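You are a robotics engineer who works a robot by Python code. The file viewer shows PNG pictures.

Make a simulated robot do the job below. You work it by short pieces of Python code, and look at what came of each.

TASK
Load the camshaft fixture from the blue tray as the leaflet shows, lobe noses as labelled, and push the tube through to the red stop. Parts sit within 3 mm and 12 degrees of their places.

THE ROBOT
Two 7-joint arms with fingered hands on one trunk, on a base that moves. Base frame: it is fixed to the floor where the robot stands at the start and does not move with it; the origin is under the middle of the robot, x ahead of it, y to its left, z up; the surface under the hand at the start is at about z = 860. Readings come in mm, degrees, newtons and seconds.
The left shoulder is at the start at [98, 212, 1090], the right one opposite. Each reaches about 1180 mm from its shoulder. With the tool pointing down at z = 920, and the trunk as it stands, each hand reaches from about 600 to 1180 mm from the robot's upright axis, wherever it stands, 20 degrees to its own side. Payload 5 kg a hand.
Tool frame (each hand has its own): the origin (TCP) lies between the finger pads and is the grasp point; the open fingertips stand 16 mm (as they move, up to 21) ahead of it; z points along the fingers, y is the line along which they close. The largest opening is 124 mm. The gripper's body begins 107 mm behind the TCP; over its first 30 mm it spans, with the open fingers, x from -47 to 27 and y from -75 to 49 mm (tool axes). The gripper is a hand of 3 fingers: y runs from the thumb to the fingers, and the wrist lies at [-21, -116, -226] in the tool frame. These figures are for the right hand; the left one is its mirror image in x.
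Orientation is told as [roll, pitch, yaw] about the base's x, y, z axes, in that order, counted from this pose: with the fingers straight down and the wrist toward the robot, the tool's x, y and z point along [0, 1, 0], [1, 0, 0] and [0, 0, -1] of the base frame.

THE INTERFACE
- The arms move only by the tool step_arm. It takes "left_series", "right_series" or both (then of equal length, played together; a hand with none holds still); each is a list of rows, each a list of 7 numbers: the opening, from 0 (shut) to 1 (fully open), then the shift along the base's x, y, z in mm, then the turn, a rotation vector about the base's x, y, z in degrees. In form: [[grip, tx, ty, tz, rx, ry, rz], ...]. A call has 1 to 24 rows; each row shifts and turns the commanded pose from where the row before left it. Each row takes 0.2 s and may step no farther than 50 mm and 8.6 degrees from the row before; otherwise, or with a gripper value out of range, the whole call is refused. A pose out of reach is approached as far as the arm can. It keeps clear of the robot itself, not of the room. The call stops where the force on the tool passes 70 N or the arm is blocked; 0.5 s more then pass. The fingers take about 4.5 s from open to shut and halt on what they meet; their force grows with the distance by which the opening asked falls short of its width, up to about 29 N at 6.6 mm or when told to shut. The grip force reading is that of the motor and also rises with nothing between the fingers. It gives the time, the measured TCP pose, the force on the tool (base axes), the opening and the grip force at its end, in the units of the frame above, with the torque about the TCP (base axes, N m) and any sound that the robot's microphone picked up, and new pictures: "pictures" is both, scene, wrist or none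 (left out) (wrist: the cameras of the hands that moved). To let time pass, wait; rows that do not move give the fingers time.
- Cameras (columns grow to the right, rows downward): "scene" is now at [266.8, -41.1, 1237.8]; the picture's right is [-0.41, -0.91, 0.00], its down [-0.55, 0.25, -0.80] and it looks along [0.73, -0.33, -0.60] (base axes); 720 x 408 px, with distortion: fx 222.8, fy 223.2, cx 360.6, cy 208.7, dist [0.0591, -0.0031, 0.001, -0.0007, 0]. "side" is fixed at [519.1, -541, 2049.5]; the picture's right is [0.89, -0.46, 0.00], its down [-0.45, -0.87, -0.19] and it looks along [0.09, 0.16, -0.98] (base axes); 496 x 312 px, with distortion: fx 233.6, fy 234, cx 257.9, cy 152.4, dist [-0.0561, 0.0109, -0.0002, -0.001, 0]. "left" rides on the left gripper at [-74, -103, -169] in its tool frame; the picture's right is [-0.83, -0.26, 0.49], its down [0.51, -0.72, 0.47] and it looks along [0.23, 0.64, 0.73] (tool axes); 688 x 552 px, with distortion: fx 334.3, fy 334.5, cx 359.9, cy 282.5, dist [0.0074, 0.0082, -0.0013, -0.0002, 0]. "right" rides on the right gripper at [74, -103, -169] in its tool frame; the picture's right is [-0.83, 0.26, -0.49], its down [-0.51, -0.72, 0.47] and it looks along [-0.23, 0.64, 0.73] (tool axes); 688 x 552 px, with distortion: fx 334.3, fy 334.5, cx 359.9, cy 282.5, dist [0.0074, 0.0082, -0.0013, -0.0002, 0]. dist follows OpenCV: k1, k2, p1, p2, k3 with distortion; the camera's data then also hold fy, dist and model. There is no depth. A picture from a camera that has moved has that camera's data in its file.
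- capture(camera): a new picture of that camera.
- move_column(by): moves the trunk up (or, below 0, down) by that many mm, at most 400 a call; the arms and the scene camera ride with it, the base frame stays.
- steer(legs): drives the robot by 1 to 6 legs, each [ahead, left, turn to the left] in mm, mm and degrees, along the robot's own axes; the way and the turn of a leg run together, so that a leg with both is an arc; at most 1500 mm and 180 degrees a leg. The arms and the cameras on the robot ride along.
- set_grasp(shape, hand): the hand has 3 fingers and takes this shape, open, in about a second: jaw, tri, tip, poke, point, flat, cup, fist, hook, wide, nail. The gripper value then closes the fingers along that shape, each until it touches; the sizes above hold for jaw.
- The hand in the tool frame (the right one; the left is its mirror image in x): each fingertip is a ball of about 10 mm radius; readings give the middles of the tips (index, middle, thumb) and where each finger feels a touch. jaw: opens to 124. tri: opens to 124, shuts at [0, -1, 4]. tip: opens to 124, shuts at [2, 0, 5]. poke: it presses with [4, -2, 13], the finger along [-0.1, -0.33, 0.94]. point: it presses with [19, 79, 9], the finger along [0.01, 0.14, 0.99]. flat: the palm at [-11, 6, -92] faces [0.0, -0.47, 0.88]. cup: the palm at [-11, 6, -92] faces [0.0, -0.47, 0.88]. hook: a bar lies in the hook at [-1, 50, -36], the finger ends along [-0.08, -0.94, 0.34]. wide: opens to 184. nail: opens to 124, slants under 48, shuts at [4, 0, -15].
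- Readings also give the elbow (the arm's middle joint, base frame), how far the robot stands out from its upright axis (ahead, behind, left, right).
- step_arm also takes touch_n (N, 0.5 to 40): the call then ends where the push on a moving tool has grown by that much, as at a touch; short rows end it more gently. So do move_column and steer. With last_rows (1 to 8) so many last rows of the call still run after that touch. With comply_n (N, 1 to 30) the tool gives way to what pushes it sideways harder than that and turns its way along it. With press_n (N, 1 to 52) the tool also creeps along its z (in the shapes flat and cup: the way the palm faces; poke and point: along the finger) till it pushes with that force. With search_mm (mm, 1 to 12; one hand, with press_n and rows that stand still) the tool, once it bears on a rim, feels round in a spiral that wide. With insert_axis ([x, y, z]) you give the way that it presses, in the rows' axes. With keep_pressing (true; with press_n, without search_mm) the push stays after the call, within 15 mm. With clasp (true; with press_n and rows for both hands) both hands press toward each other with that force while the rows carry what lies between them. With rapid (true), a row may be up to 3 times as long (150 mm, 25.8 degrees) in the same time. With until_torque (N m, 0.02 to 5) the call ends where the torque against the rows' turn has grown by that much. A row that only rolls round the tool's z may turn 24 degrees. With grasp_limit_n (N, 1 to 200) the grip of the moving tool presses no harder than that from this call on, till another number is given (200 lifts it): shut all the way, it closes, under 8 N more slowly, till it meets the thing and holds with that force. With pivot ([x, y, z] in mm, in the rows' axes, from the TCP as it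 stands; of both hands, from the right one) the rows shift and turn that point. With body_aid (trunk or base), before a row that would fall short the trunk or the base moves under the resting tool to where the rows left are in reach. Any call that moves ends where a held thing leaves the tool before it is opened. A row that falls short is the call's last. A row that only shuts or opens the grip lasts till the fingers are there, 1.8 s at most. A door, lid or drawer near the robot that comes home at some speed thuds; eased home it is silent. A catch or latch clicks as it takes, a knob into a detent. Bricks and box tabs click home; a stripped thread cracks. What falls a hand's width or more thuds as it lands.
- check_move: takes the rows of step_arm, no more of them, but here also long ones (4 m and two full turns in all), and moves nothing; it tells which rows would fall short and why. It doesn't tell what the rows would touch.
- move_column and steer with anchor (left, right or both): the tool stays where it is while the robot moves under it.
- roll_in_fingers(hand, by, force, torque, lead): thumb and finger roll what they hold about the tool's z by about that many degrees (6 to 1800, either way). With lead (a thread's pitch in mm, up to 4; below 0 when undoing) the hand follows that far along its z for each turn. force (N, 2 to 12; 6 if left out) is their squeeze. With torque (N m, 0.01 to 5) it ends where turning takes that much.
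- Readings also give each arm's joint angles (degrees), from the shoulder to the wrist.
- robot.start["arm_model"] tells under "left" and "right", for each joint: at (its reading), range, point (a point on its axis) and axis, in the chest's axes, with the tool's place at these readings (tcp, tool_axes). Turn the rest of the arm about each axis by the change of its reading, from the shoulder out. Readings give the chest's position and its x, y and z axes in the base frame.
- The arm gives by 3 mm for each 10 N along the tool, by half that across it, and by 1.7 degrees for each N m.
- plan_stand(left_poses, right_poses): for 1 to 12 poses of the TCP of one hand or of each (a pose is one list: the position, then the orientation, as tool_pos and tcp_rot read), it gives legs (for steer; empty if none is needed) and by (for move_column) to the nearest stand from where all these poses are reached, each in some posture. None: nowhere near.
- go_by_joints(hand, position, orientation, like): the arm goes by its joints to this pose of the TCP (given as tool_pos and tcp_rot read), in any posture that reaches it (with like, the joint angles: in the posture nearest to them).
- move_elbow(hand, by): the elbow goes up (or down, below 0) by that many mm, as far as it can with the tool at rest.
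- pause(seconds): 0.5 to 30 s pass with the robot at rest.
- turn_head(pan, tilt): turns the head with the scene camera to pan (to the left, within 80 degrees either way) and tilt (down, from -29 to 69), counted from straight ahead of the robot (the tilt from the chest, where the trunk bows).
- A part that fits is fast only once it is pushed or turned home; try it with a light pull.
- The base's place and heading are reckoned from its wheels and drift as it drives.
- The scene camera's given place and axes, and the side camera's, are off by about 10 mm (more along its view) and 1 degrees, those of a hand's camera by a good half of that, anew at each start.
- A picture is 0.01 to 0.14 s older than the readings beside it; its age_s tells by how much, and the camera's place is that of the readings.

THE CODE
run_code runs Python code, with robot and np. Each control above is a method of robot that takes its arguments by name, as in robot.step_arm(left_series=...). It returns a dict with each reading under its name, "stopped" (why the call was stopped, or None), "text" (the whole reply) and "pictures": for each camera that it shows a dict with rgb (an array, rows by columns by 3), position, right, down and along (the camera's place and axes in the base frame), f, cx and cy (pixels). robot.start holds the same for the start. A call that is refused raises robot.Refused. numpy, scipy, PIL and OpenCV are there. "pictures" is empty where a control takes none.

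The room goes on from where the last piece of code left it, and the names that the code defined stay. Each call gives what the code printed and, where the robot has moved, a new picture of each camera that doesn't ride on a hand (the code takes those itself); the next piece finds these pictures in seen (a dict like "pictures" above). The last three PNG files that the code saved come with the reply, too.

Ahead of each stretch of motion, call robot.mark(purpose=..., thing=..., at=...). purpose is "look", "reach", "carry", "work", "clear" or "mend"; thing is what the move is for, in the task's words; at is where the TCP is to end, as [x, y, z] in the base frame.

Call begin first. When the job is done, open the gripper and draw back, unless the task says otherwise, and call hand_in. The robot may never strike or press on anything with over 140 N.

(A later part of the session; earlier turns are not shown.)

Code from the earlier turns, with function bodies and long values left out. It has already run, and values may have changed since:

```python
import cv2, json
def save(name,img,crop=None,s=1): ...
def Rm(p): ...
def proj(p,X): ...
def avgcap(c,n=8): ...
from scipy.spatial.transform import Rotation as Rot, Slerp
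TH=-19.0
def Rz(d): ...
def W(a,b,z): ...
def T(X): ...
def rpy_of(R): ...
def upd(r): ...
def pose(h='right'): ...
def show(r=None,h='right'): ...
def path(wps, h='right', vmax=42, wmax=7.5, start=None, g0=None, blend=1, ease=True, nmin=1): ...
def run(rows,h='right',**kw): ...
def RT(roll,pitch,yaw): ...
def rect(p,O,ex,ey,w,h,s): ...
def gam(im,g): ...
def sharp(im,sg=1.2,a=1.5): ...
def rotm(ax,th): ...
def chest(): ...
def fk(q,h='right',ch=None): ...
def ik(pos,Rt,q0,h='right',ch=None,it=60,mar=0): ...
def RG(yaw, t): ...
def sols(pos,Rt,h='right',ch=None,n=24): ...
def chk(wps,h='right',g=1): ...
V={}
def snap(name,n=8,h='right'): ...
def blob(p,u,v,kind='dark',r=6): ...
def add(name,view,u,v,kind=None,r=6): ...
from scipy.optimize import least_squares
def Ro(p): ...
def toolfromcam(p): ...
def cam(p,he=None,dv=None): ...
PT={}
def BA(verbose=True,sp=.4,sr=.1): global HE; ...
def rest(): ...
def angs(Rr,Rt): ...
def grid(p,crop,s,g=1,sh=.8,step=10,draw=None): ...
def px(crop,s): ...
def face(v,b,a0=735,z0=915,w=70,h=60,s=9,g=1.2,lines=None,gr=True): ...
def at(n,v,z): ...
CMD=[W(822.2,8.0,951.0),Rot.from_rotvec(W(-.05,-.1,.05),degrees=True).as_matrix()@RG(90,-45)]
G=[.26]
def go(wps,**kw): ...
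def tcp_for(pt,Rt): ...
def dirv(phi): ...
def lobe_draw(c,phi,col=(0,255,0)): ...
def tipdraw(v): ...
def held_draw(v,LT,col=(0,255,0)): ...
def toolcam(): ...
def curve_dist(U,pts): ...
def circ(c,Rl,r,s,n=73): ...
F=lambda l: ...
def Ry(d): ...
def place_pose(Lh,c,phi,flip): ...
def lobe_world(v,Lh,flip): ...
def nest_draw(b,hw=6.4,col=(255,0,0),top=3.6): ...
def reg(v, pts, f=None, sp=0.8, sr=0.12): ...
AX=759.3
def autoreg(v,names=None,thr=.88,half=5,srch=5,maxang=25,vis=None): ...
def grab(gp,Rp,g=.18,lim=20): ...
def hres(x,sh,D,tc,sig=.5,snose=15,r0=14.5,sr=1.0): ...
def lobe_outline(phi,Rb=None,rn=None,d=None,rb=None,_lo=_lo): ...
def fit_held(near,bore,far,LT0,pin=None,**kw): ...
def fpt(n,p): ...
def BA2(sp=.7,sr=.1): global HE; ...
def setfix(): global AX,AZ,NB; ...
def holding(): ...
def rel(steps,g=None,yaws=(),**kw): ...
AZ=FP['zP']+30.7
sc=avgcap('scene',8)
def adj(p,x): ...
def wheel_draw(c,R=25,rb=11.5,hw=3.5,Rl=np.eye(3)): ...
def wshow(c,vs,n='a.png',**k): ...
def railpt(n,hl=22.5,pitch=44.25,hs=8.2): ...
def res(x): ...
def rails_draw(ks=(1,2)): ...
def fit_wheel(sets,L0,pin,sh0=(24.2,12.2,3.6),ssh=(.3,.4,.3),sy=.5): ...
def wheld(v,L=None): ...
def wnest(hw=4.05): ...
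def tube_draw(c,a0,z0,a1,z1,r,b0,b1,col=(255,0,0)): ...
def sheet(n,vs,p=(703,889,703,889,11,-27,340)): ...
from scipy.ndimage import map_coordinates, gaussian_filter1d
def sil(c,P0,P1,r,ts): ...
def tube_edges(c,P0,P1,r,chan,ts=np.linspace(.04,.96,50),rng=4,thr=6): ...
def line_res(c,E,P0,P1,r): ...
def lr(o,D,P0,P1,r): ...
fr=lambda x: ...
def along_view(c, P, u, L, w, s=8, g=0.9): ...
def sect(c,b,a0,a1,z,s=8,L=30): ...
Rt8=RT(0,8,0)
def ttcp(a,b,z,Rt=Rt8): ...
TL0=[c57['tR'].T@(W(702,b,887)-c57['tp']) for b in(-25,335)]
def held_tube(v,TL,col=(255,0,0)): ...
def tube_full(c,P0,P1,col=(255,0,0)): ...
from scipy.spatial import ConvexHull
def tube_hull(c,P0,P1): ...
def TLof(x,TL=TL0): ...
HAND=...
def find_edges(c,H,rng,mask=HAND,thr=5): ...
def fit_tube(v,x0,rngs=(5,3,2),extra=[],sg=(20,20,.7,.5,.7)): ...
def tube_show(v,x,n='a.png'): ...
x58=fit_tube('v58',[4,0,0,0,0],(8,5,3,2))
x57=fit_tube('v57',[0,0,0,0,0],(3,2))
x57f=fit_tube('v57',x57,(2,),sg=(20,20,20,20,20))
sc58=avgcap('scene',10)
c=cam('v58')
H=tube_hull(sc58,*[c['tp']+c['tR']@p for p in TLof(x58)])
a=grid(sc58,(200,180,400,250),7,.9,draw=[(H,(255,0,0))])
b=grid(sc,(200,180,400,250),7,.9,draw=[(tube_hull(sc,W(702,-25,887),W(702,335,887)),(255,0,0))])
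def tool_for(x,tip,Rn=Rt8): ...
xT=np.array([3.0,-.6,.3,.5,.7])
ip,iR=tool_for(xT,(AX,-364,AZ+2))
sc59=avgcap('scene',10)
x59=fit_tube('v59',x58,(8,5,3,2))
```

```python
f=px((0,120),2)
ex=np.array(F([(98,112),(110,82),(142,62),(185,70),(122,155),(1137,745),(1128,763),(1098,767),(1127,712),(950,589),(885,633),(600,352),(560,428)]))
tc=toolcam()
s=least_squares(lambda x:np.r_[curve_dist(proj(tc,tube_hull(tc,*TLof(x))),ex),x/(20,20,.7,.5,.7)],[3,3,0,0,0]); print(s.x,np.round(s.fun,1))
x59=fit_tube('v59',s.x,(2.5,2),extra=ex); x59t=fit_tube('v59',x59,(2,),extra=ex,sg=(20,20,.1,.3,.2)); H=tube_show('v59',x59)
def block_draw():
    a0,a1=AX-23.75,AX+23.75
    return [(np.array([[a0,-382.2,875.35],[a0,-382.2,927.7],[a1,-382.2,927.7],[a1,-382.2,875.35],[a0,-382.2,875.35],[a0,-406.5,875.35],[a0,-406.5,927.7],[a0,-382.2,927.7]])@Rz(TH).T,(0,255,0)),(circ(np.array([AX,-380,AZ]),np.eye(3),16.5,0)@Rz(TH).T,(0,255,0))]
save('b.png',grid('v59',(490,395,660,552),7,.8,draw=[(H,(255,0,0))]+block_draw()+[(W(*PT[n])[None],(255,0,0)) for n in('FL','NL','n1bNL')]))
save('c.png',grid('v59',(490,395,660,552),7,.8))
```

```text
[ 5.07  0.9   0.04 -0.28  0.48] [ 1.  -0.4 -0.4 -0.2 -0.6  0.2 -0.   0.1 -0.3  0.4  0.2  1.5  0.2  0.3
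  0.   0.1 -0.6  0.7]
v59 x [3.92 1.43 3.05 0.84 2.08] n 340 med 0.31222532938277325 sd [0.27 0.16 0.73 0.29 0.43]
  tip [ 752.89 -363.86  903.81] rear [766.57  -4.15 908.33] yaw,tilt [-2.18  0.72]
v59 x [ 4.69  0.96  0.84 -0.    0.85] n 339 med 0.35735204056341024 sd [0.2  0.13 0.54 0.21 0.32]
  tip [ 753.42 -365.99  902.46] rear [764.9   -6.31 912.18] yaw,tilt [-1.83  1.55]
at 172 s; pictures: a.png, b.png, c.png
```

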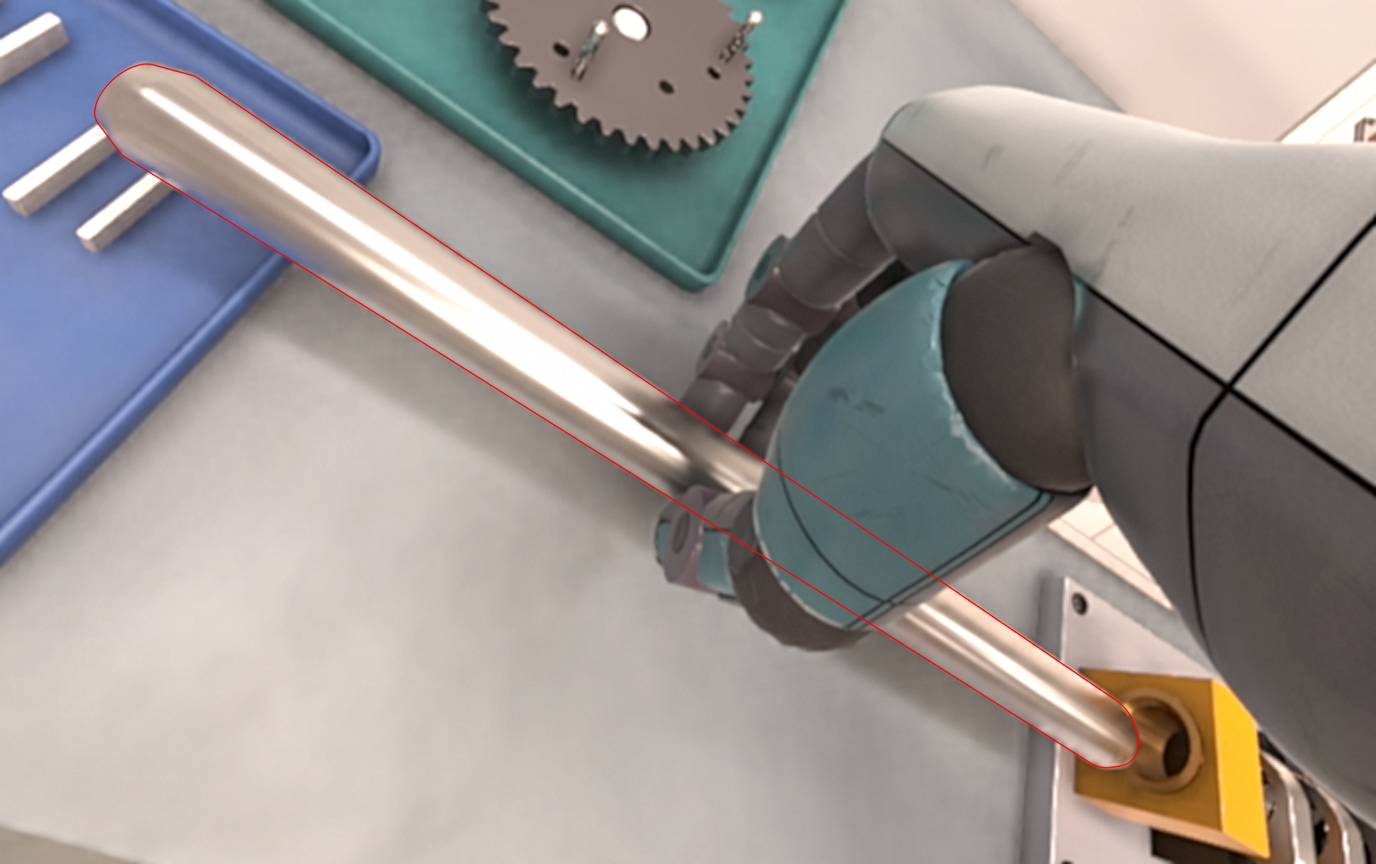

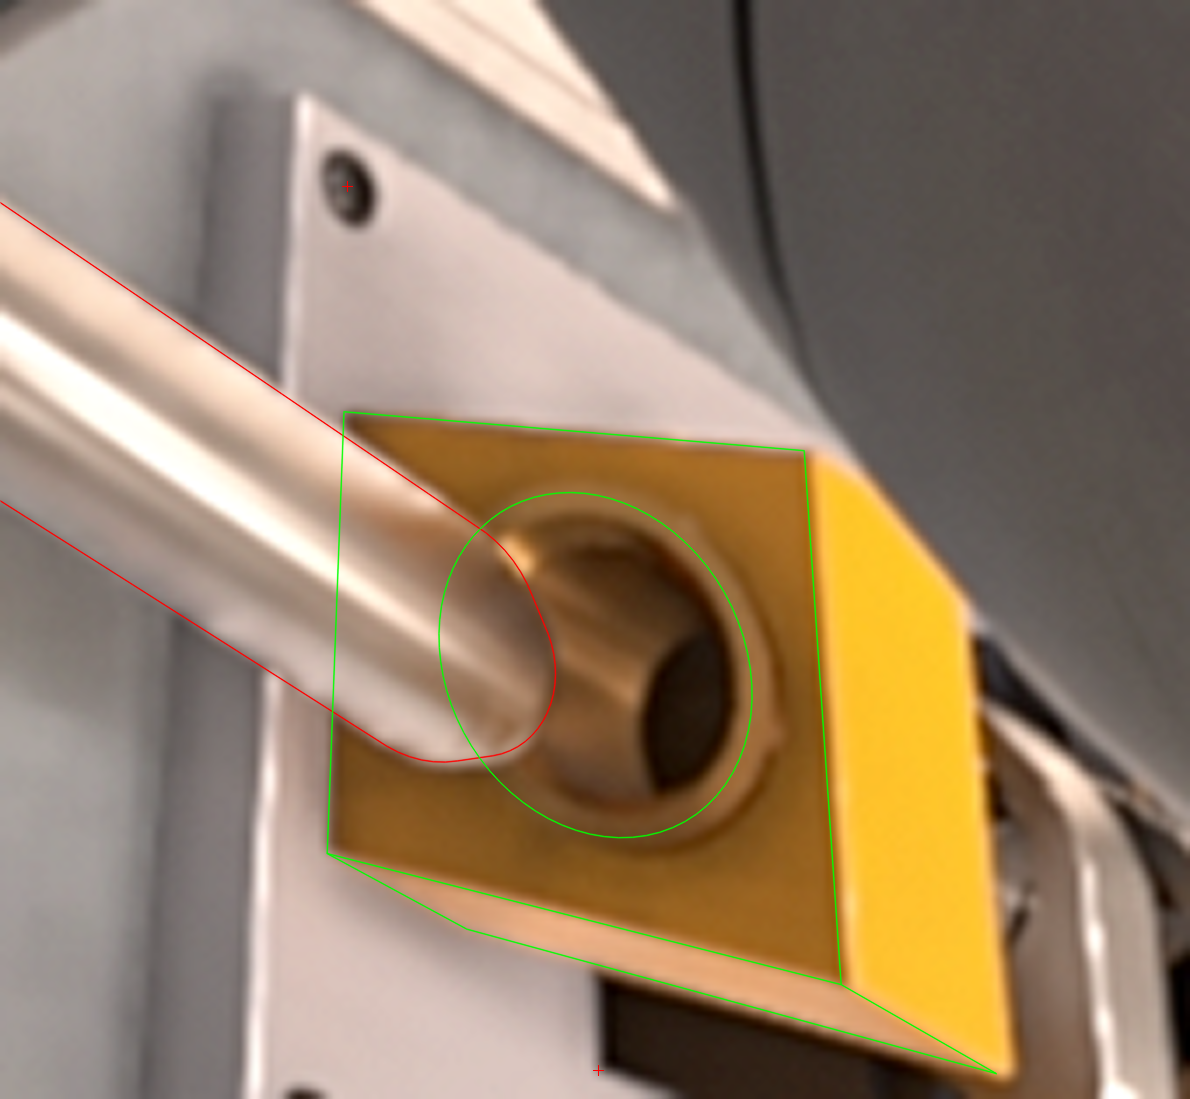

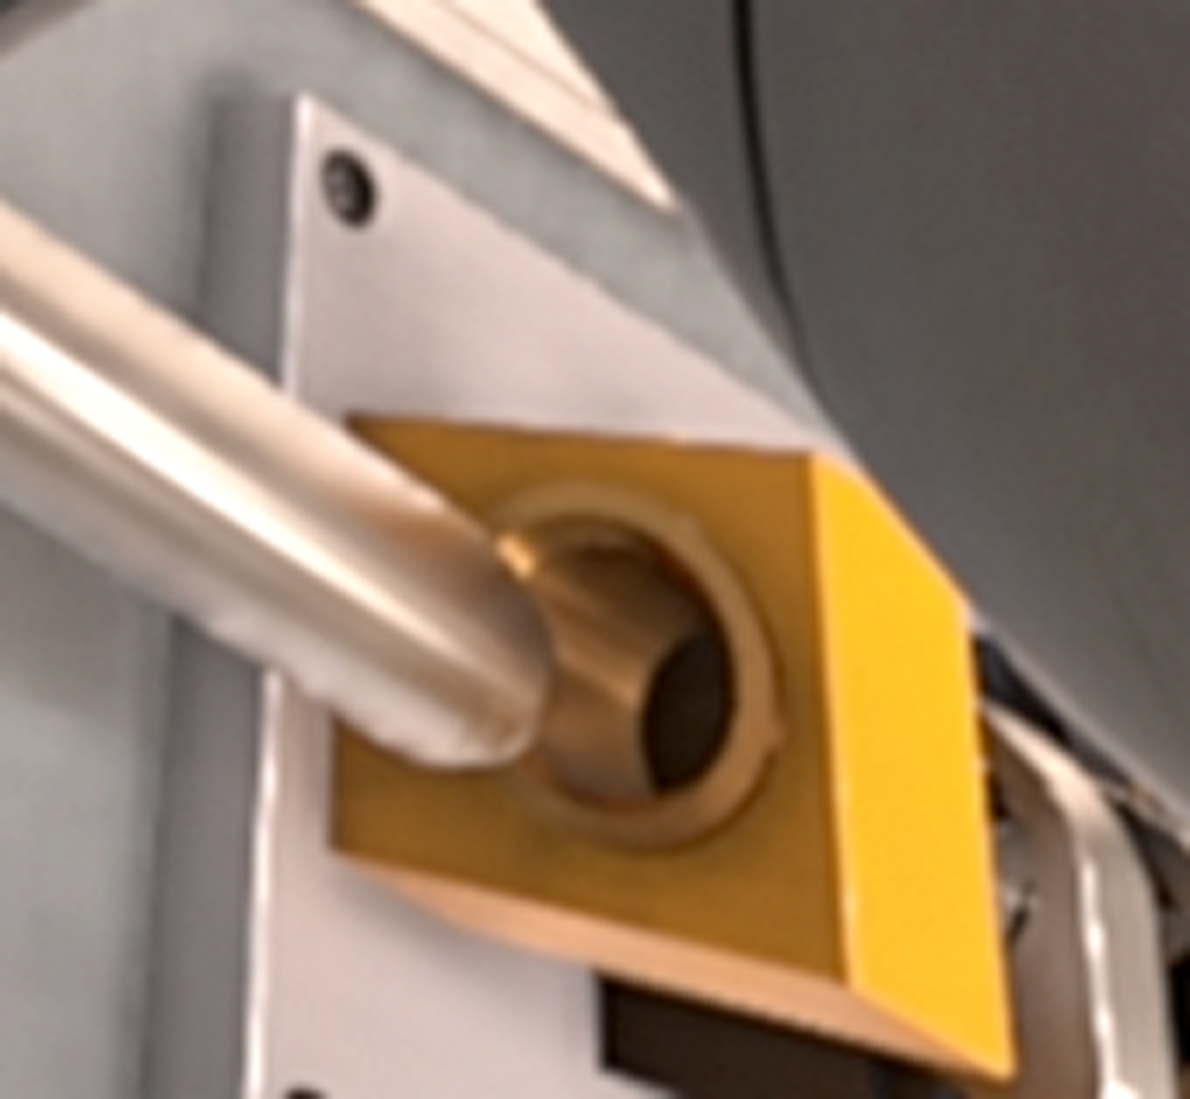

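```python
f=px((490,395),7)
reg('v59',{'FL':(349,188),'gFL':(812,454),'gNL':(848,984),'gNR':(1011,1080),'gbNL':(331,849),'gbFL':(346,412),'n1bNL':(603,1066)},f)
xT=np.array([4.6,1.03,.7,.2,1.2]); c=cam('v59'); PP=[c['tp']+c['tR']@p for p in TLof(xT)]; print([T(p) for p in PP])
snap('v59b'); print(np.abs(V['v59b']['rgb'].astype(float)-V['v59']['rgb']).mean(),V['v59b'].get('age_s'))
fit_tube('v59b',x59,(2,),extra=[])
dr=[(tube_hull(sc59,*PP),(255,0,0))]+block_draw()+rails_draw((5,6))
save('a.png',np.vstack([grid(sc59,(345,160,545,220),7,.9,draw=dr),grid(sc59,(345,160,545,220),7,.9)]))
```

```text
v59 shift T [ 0.09  0.14 -0.56] [ 0.01  0.03 -0.  ] rms 0.52 ['gNR'] tcp [ 761.51 -172.91  910.79]
[array([ 753.45, -366.02,  901.86]), array([765.32,  -6.33, 910.98])]
1.8961457982249186 0.087
v59b x [3.78 1.48 3.38 0.94 2.21] n 299 med 0.2608333649561207 sd [0.3  0.18 0.8  0.33 0.48]
  tip [ 752.85 -363.55  904.13] rear [766.75  -3.84 907.76] yaw,tilt [-2.21  0.58]
at 172 s; pictures: a.png
```

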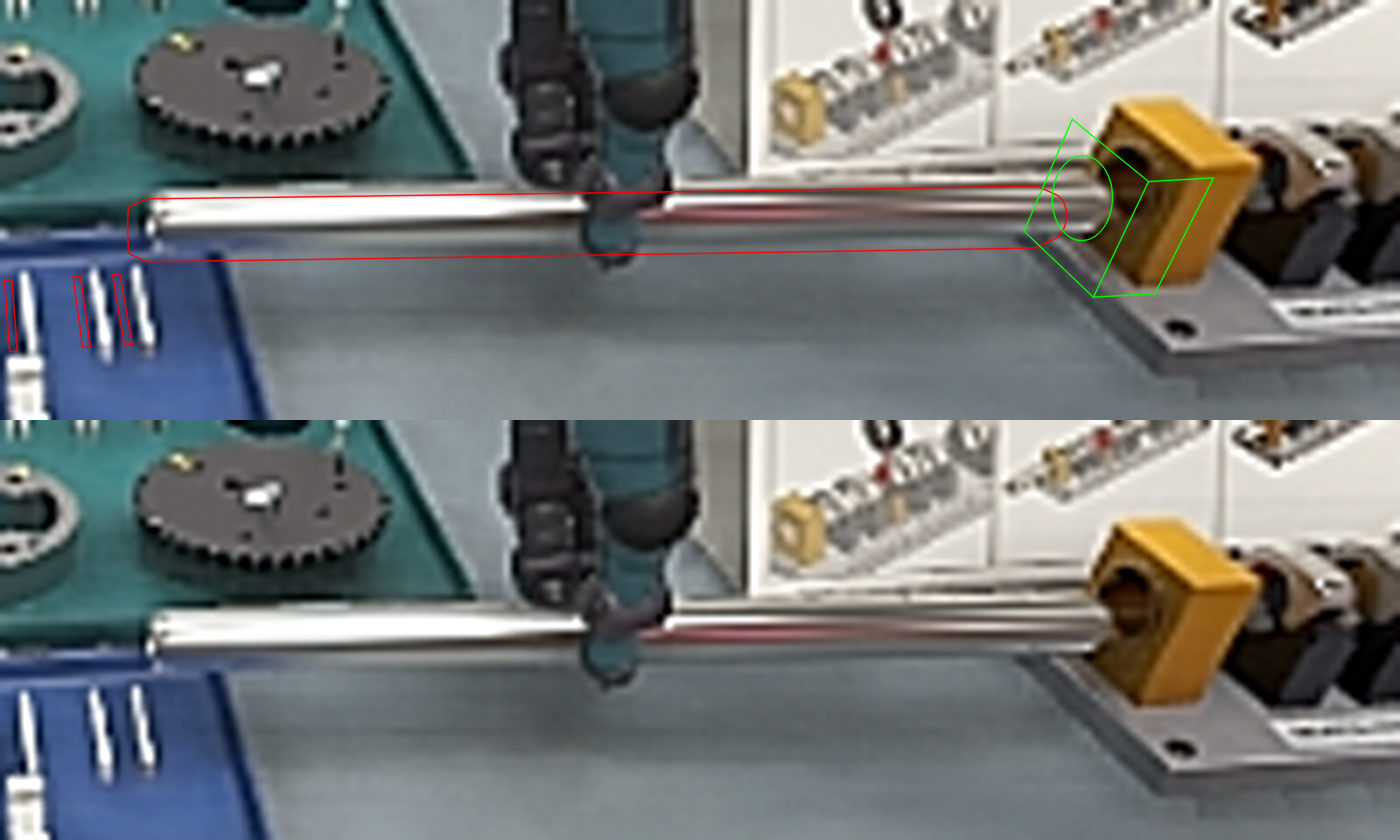

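```python
CMD[0],CMD[1]=cam('v59')['tp'],cam('v59')['tR']
xP=xT+[.35,.1,0,0,0]
p1,R1=tool_for(xP,(AX,-372,AZ)); p2,_=tool_for(xP,(AX,-400,AZ)); print(T(p1),rpy_of(Rz(-TH)@R1))
robot.mark(purpose='work',thing='tube',at=[float(x) for x in p1+W(0,-168,0)])
r=go([(p1,R1,0,2.6),(p2,R1,0,4.5)],touch_n=6,ease=False)
snap('v60')
x60=fit_tube('v60',x59,(4,2.5,2)); H=tube_show('v60',x60)
save('b.png',grid('v60',(470,385,660,552),7,.8,draw=[(H,(255,0,0))]+block_draw()+[(W(*PT[n])[None],(255,0,0)) for n in('FL','NL','n1bNL')]))
```

```text
[ 760.61 -178.53  910.08] [-4.85  8.06  1.37]
t 173.9 stop stopped in row 6 (right hand): the force on the tool changed by as much as was asked; the commanded pose now lies on the row's line, as far along as the tool got | T [ 758.56 -181.32  908.9 ] rpyT [-4.9  7.9  1.3] | F(T) [-0.12  2.5  -5.8 ] M(T) [-0.03 -0.04  0.  ] open 16.3 gf 29.1
   q [-39.4, 102.4, 82.0, 120.8, 68.4, -83.1, 59.7] tips [[9.4, 17.6, 4.7], [-16.0, 17.3, 3.8], [2.1, -19.4, 2.9]] elbow [ 438.76 -558.59 1118.6 ]
    right_touch [[10.0, 11.2, 4.2], [-16.2, 9.8, 5.0], [3.1, -13.0, 4.0]]
    right joints allow a turn about the tool's z of [130.0, -220.0]
    stopped in row 6 (right hand) the force on the tool changed by as much as was asked; the commanded pose now lies on the row's line, as far along as the tool got
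   rest [ 759.55 -181.54  910.51] err [-1.06 24.99  0.42] [-0.15 -0.03  0.03]
v60 x [ 5.16  0.72  0.59 -0.52  0.35] n 116 med 0.9994154907473497 sd [0.41 0.27 1.11 0.53 0.63]
  tip [ 758.65 -375.07  907.06] rear [756.13 -15.08 907.73] yaw,tilt [0.4  0.11]
at 174 s; pictures: scene, side, a.png, b.png
```

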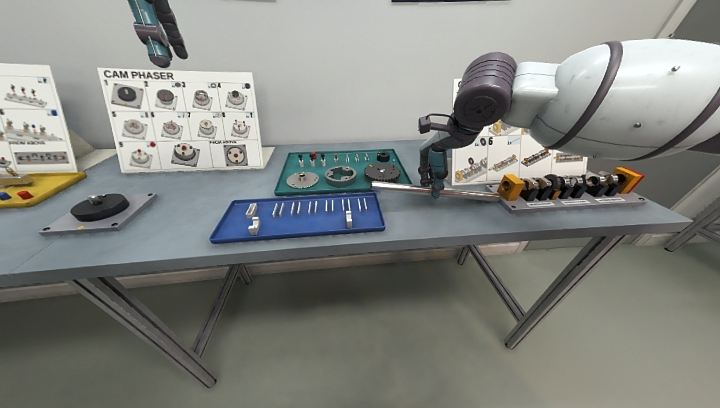

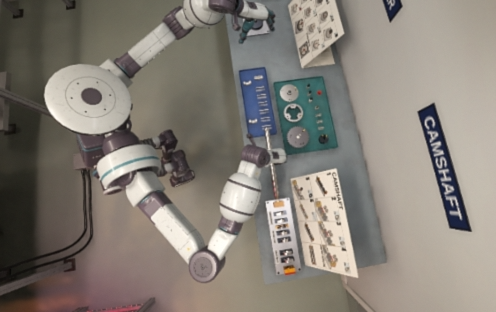

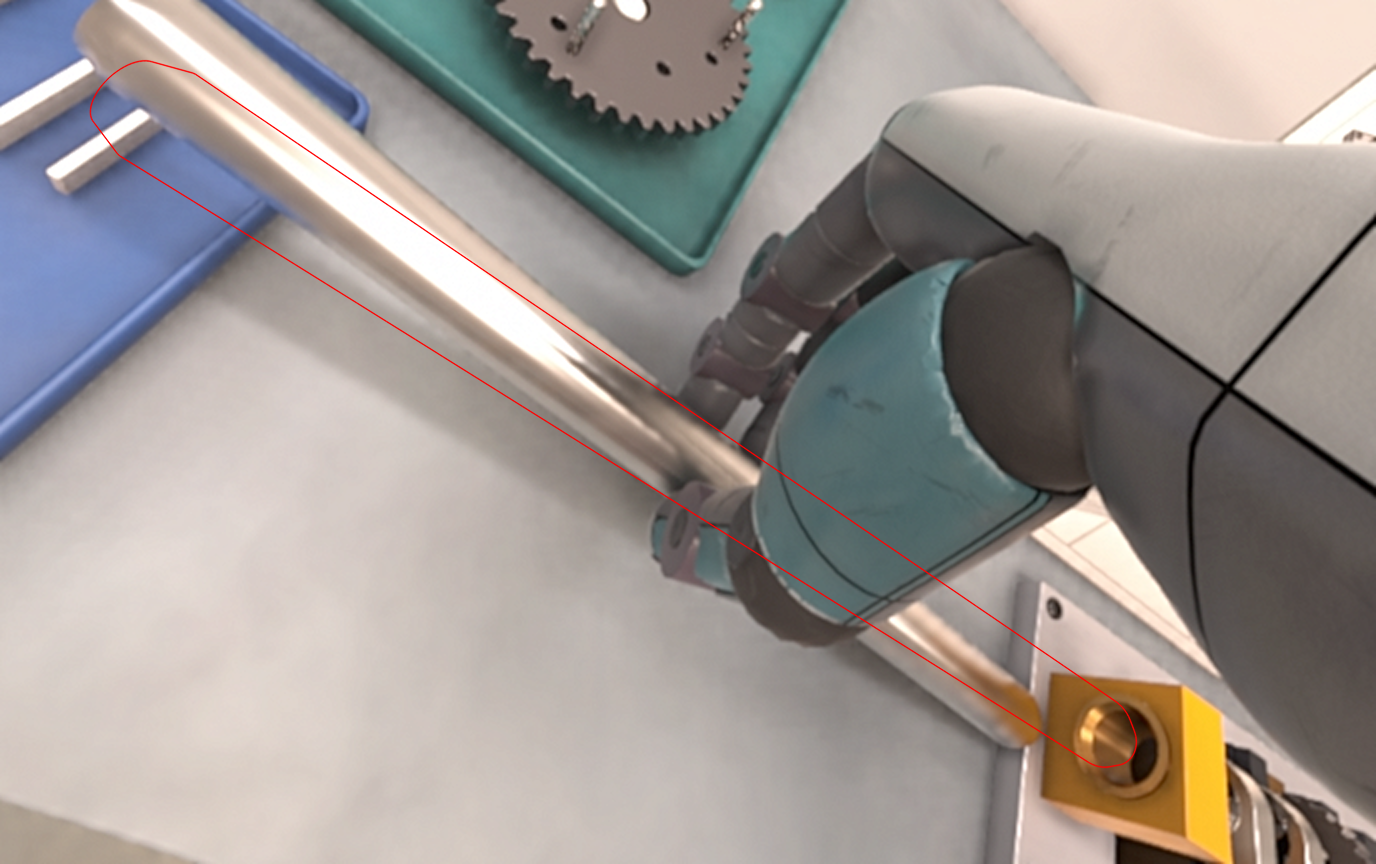

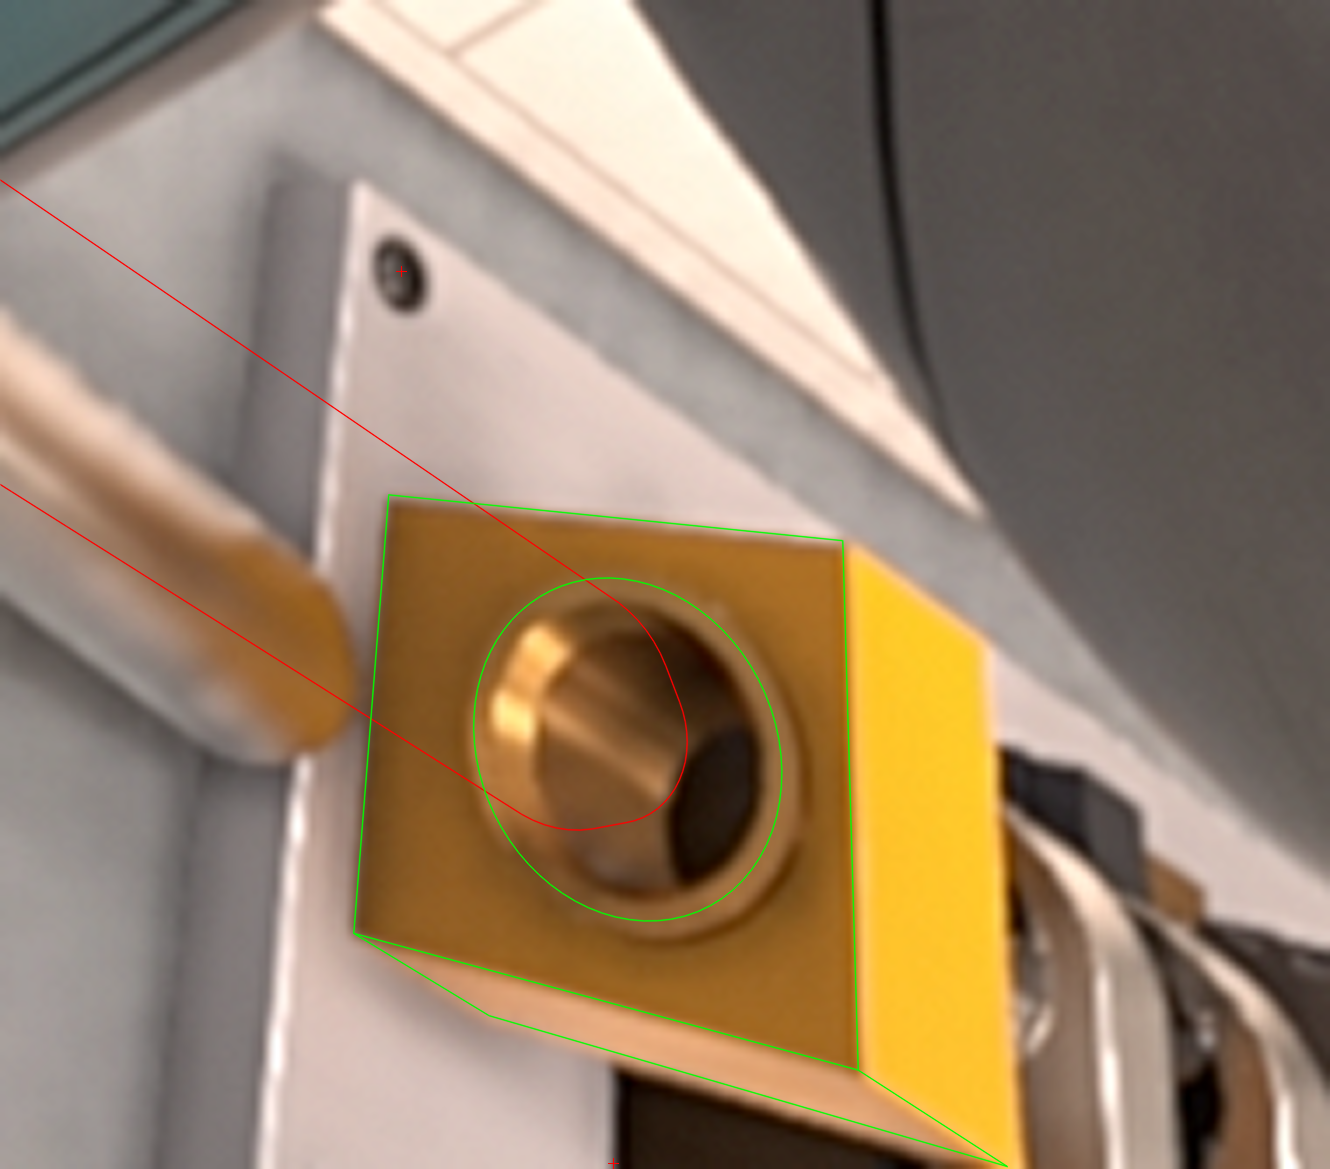

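```python
f=px((470,385),7)
reg('v60',{'FL':(401,274),'gFL':(848,544),'gNL':(864,1070),'gbNL':(357,930),'gbFL':(391,496)},f)
ex=F([(240,532),(325,585),(352,670),(340,735),(290,765),(230,757),(100,668),(100,402)])
f=px((0,120),2); ex=np.array(ex+F([(75,36),(90,3),(105,85),(330,238),(480,242),(620,355),(600,447)]))
s=least_squares(lambda x:np.r_[curve_dist(proj(tc,tube_hull(tc,*TLof(x))),ex),x/(40,20,3,1,1)],[14,3,0,0,0]); print(s.x,np.round(s.fun,1))
x60=fit_tube('v60',s.x,(2.5,2),extra=ex,sg=(40,20,20,20,20))
xT=x60-x57f; c=cam('v60'); PP=[c['tp']+c['tR']@p for p in TLof(xT)]; print(xT,[T(p) for p in PP])
H=tube_hull(c,*[c['tp']+c['tR']@p for p in TLof(x60)])
tr=[(np.array([[a,-46,875] for a in range(700,815,10)])@Rz(TH).T,(255,255,0)),(np.array([[a,-372,862] for a in range(700,825,10)])@Rz(TH).T,(255,255,0)),(np.array([[a,-372,875.35] for a in range(700,825,10)])@Rz(TH).T,(0,255,255))]
save('a.png',grid('v60',(0,0,688,552),2,.8,draw=[(H,(255,0,0))]+tr+rails_draw((6,))))
sc60=avgcap('scene',10); save('b.png',grid(sc60,(345,160,545,220),7,.9))
```

```text
v60 shift T [ 0.06  0.3  -0.27] [-0.   -0.    0.01] rms 0.29 [] tcp [ 759.61 -181.24  910.24]
[14.88  0.02  2.8   0.11  2.81] [ 2.  -0.4 -0.  -0.1  0.1  1.3  1.   0.7  0.5 -0.1 -1.   4.   3.5  1.8
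  0.6  0.4  0.   0.9  0.1  2.8]
v60 x [14.31  0.23  4.15  1.02  3.84] n 340 med 0.46677546982662943 sd [0.21 0.14 0.56 0.3  0.36]
  tip [ 756.94 -369.07  872.08] rear [759.42 -13.75 929.86] yaw,tilt [-0.4   9.32]
[15.18 -0.25  1.46  0.36  2.8 ] [array([ 757.72, -371.16,  870.33]), array([757.98, -16.81, 933.88])]
at 174 s; pictures: a.png, b.png
```

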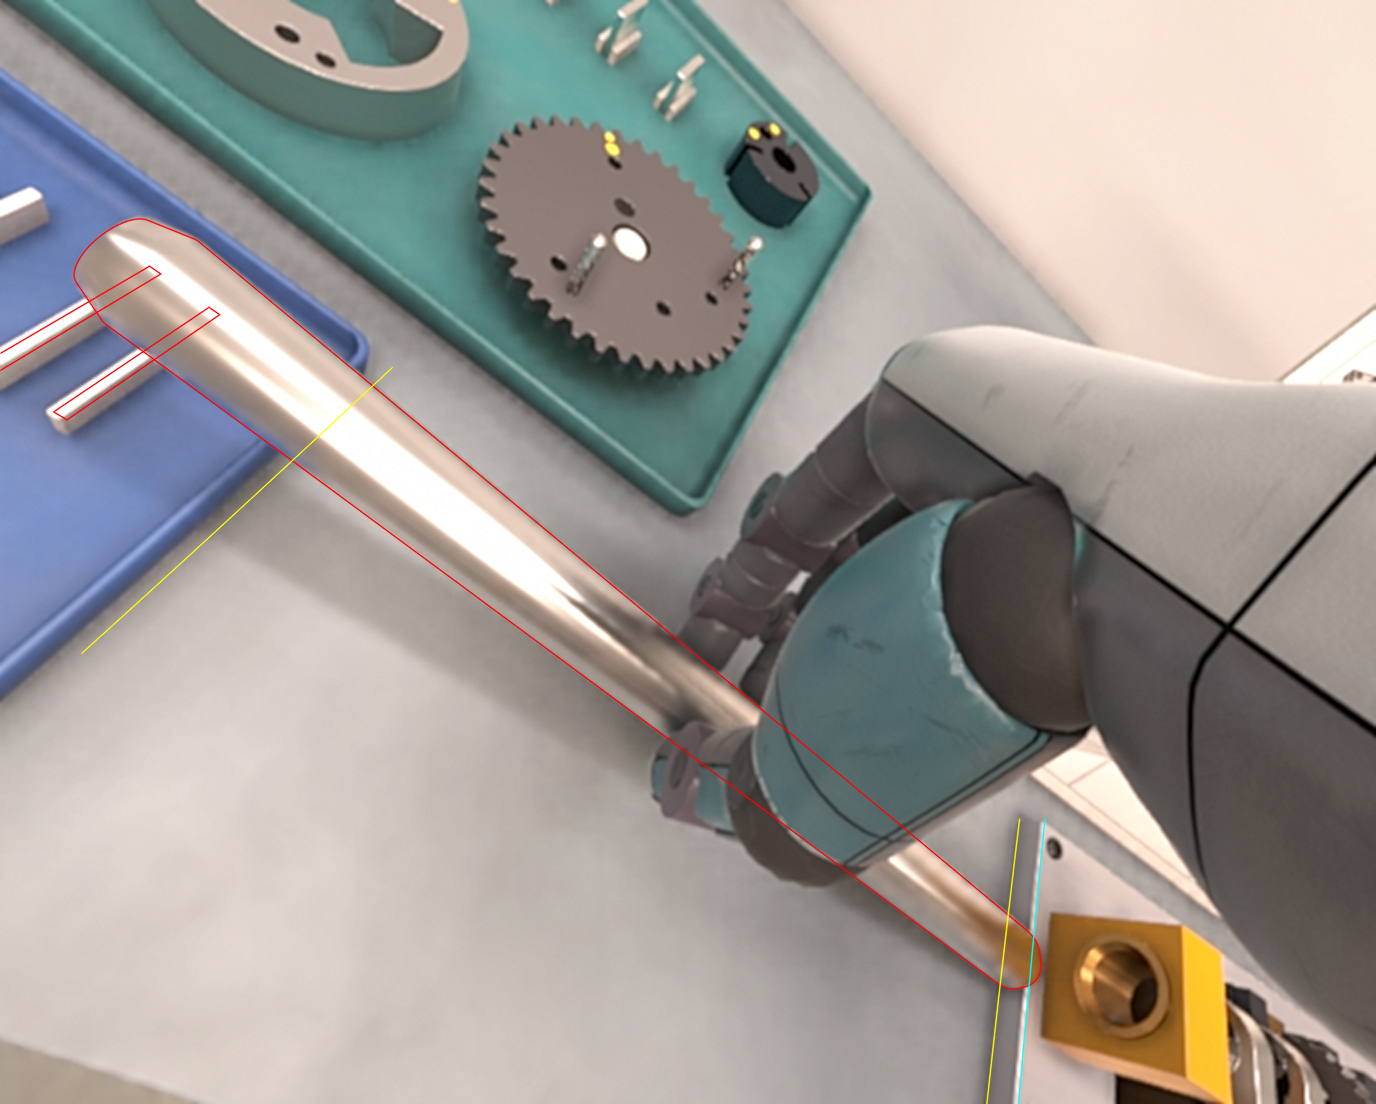

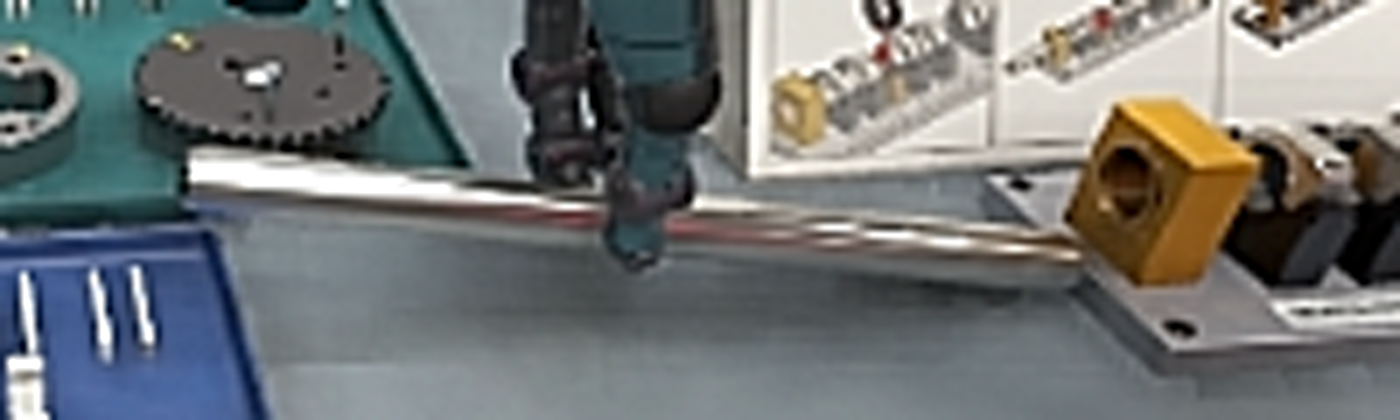

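```python
c=cam('v60'); CMD[0],CMD[1]=c['tp'],c['tR']; PV=W(757.7,-362,860)
def about(ang,db):
    Rr=Rot.from_rotvec(W(1,0,0)*ang,degrees=True).as_matrix(); return PV+Rr@(c['tp']-PV)+W(0,db,0),Rr@c['tR']
pa,Ra=about(-6.3,1.5); pb,Rb_=about(-8.2,1.5); print(T(pa),T(pb))
robot.mark(purpose='mend',thing='tube',at=[float(x) for x in about(-7.5,1.5)[0]])
r=go([(pa,Ra,0,4.4),(pb,Rb_,0,1.2)],touch_n=7.5,ease=False)
snap('v61')
x61=fit_tube('v61',x60,(5,2.5,2),sg=(40,20,20,20,20)); c=cam('v61')
H=tube_hull(c,*[c['tp']+c['tR']@p for p in TLof(x61)])
save('a.png',grid('v61',(0,0,688,552),2,.8,draw=[(H,(255,0,0))]+block_draw()+rails_draw((6,))))
sc61=avgcap('scene',10); save('b.png',grid(sc61,(345,160,545,220),7,.9))
```

```text
[ 759.61 -175.32  890.1 ] [ 759.61 -174.43  883.94]
t 176.2 stop None | T [ 761.09 -175.47  887.  ] rpyT [-13.1   8.   -0.1] | F(T) [ 0.04 -1.04 -1.  ] M(T) [ 0.02 -0.   -0.04] open 17.0 gf 28.9
   q [-40.0, 106.9, 78.9, 121.0, 63.4, -88.3, 62.0] tips [[9.0, 17.3, 5.1], [-14.5, 16.7, 3.9], [1.7, -19.9, 2.8]] elbow [ 466.08 -535.96 1121.  ]
    right_touch [[7.3, 11.2, 4.9], [-15.1, 10.5, 5.0], [1.4, -12.7, 3.9]]
    right joints allow a turn about the tool's z of [120.0, -220.0]
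   rest [ 761.39 -175.27  887.38] err [ 1.78 -0.84  3.44] [ 0.24 -0.07 -0.24]
v61 x [14.11 -0.31  5.05  1.91  4.59] n 296 med 0.198155829804373 sd [0.21 0.13 0.52 0.28 0.36]
  tip [ 760.59 -365.88  874.95] rear [761.03  -5.95 882.24] yaw,tilt [-0.07  1.16]
at 176 s; pictures: scene, side, a.png, b.png
```

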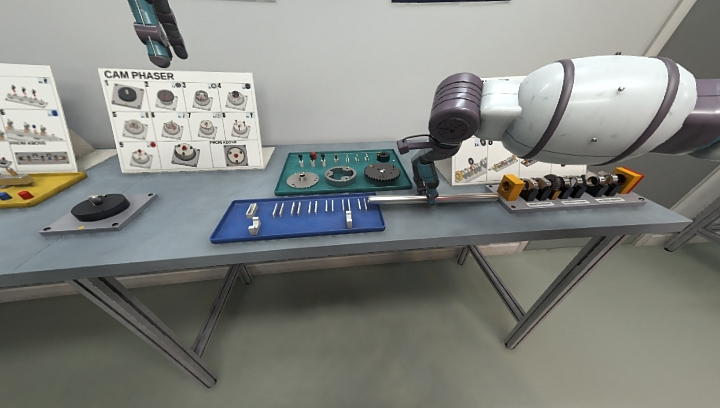

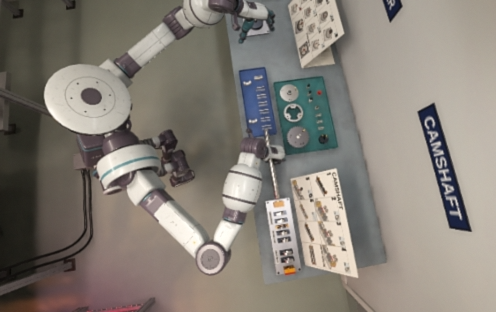

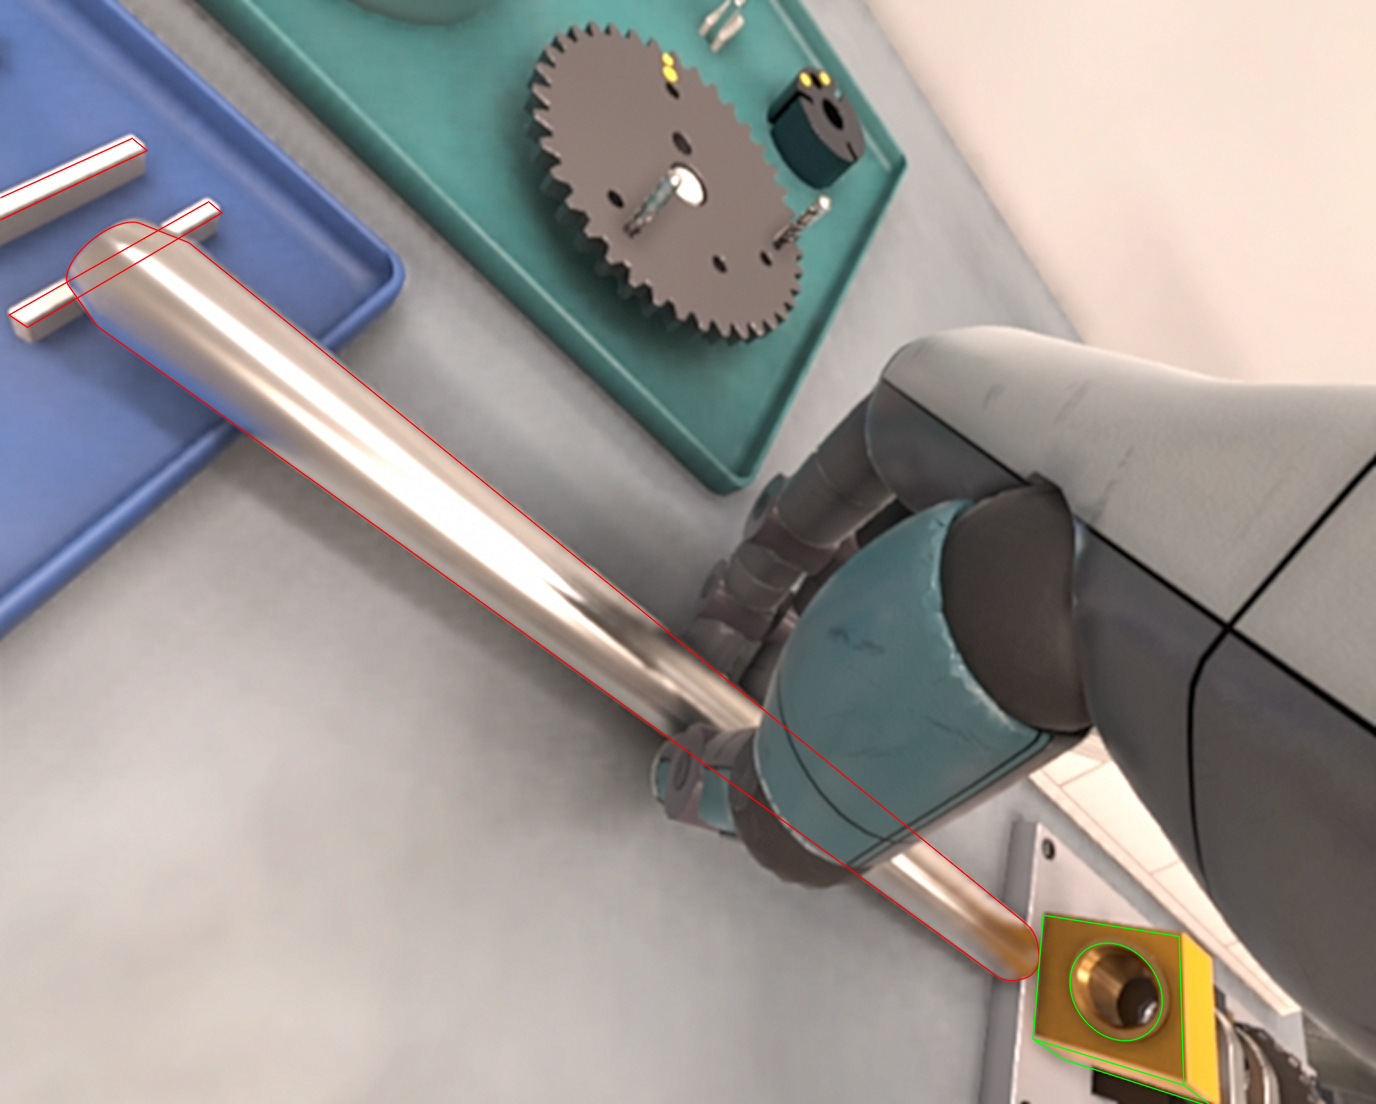

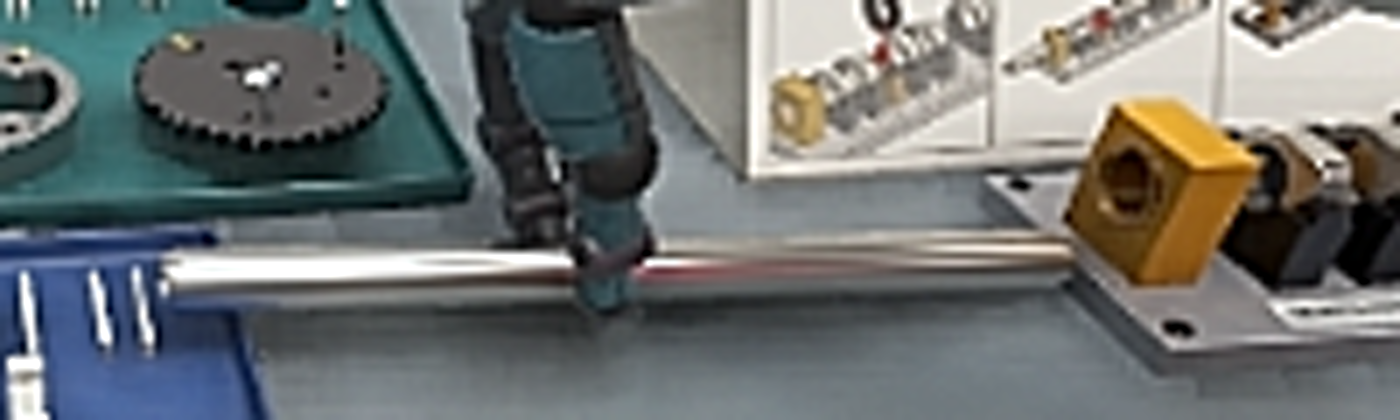

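```python
c=cam('v61'); xT=x61-x57f; PP=[c['tp']+c['tR']@p for p in TLof(xT)]; print([T(p) for p in PP])
u=(PP[1]-PP[0])/360; R0=RT(0,1,0); w=np.cross(R0[:,0],u); Rn=Rot.from_rotvec(w).as_matrix()@R0
pn=(PP[0]+PP[1])/2-Rn@np.array([-3.5,-1.3,1.2]); print(T(pn),rpy_of(Rz(-TH)@Rn))
print(chk([(pn,Rn),(W(AX,-180,908),R0),(W(AX,-352,908),R0),(W(AX,-130,908),R0)],g=.25)['text'][:100])
CMD[0],CMD[1]=c['tp']+[0,0,.2],c['tR']
robot.mark(purpose='mend',thing='tube',at=[float(x) for x in pn])
rows=[[.255,0,0,0,0,0,0]]+path([(pn,Rn,.255)],start=CMD,wmax=5.5)+[[.255,0,0,0,0,0,0]]
r=run(rows); CMD[0],CMD[1]=pn,Rn; G[0]=.255
snap('v62')
x62=fit_tube('v62',x57f+[0,0,10,0,-1.8],(8,5,2.5,2),sg=(40,20,200,20,20)); print(x62-x57f,TLof(x62-x57f)); c=cam('v62')
H=tube_hull(c,*[c['tp']+c['tR']@p for p in TLof(x62)])
save('a.png',grid('v62',(0,0,688,552),2,.8,draw=[(H,(255,0,0))]+block_draw()+rails_draw((6,))))
```

```text
[array([ 761.36, -368.18,  873.51]), array([759.58,  -8.43, 886.63])]
[ 761.77 -184.84  881.38] [ 1.97 -0.68 19.27]
every row is in reach
right fingertips at the last pose, as now bent (base frame): [[691.0, -360.0, 
t 179.0 stop None | T [ 760.11 -184.59  877.2 ] rpyT [1.8 0.6 0.5] | F(T) [ 0.41  0.04 -0.1 ] M(T) [-0.01  0.01  0.05] open 32.7 gf 0.1
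   q [-41.3, 96.9, 78.6, 125.4, 59.8, -71.8, 66.5] tips [[9.3, 25.1, 5.4], [-15.1, 26.3, 4.8], [0.8, -27.1, 3.2]] elbow [ 400.63 -581.45 1103.1 ]
    right joints allow a turn about the tool's z of [110.0, -220.0]
v62 x [-21.47  11.75  75.51  11.63  11.72] n 237 med 0.14774449424148137 sd [0.66 0.36 2.06 0.18 0.31]
  tip [ 732.98 -286.62  930.52] rear [801.31  45.44 809.4 ] yaw,tilt [-11.79 -20.9 ]
[-20.59  11.26  72.82  10.97  10.68] [array([-104.66,  -28.06,  -53.68]), array([225.48,  42.13,  71.53])]
at 179 s; pictures: scene, side, a.png
```

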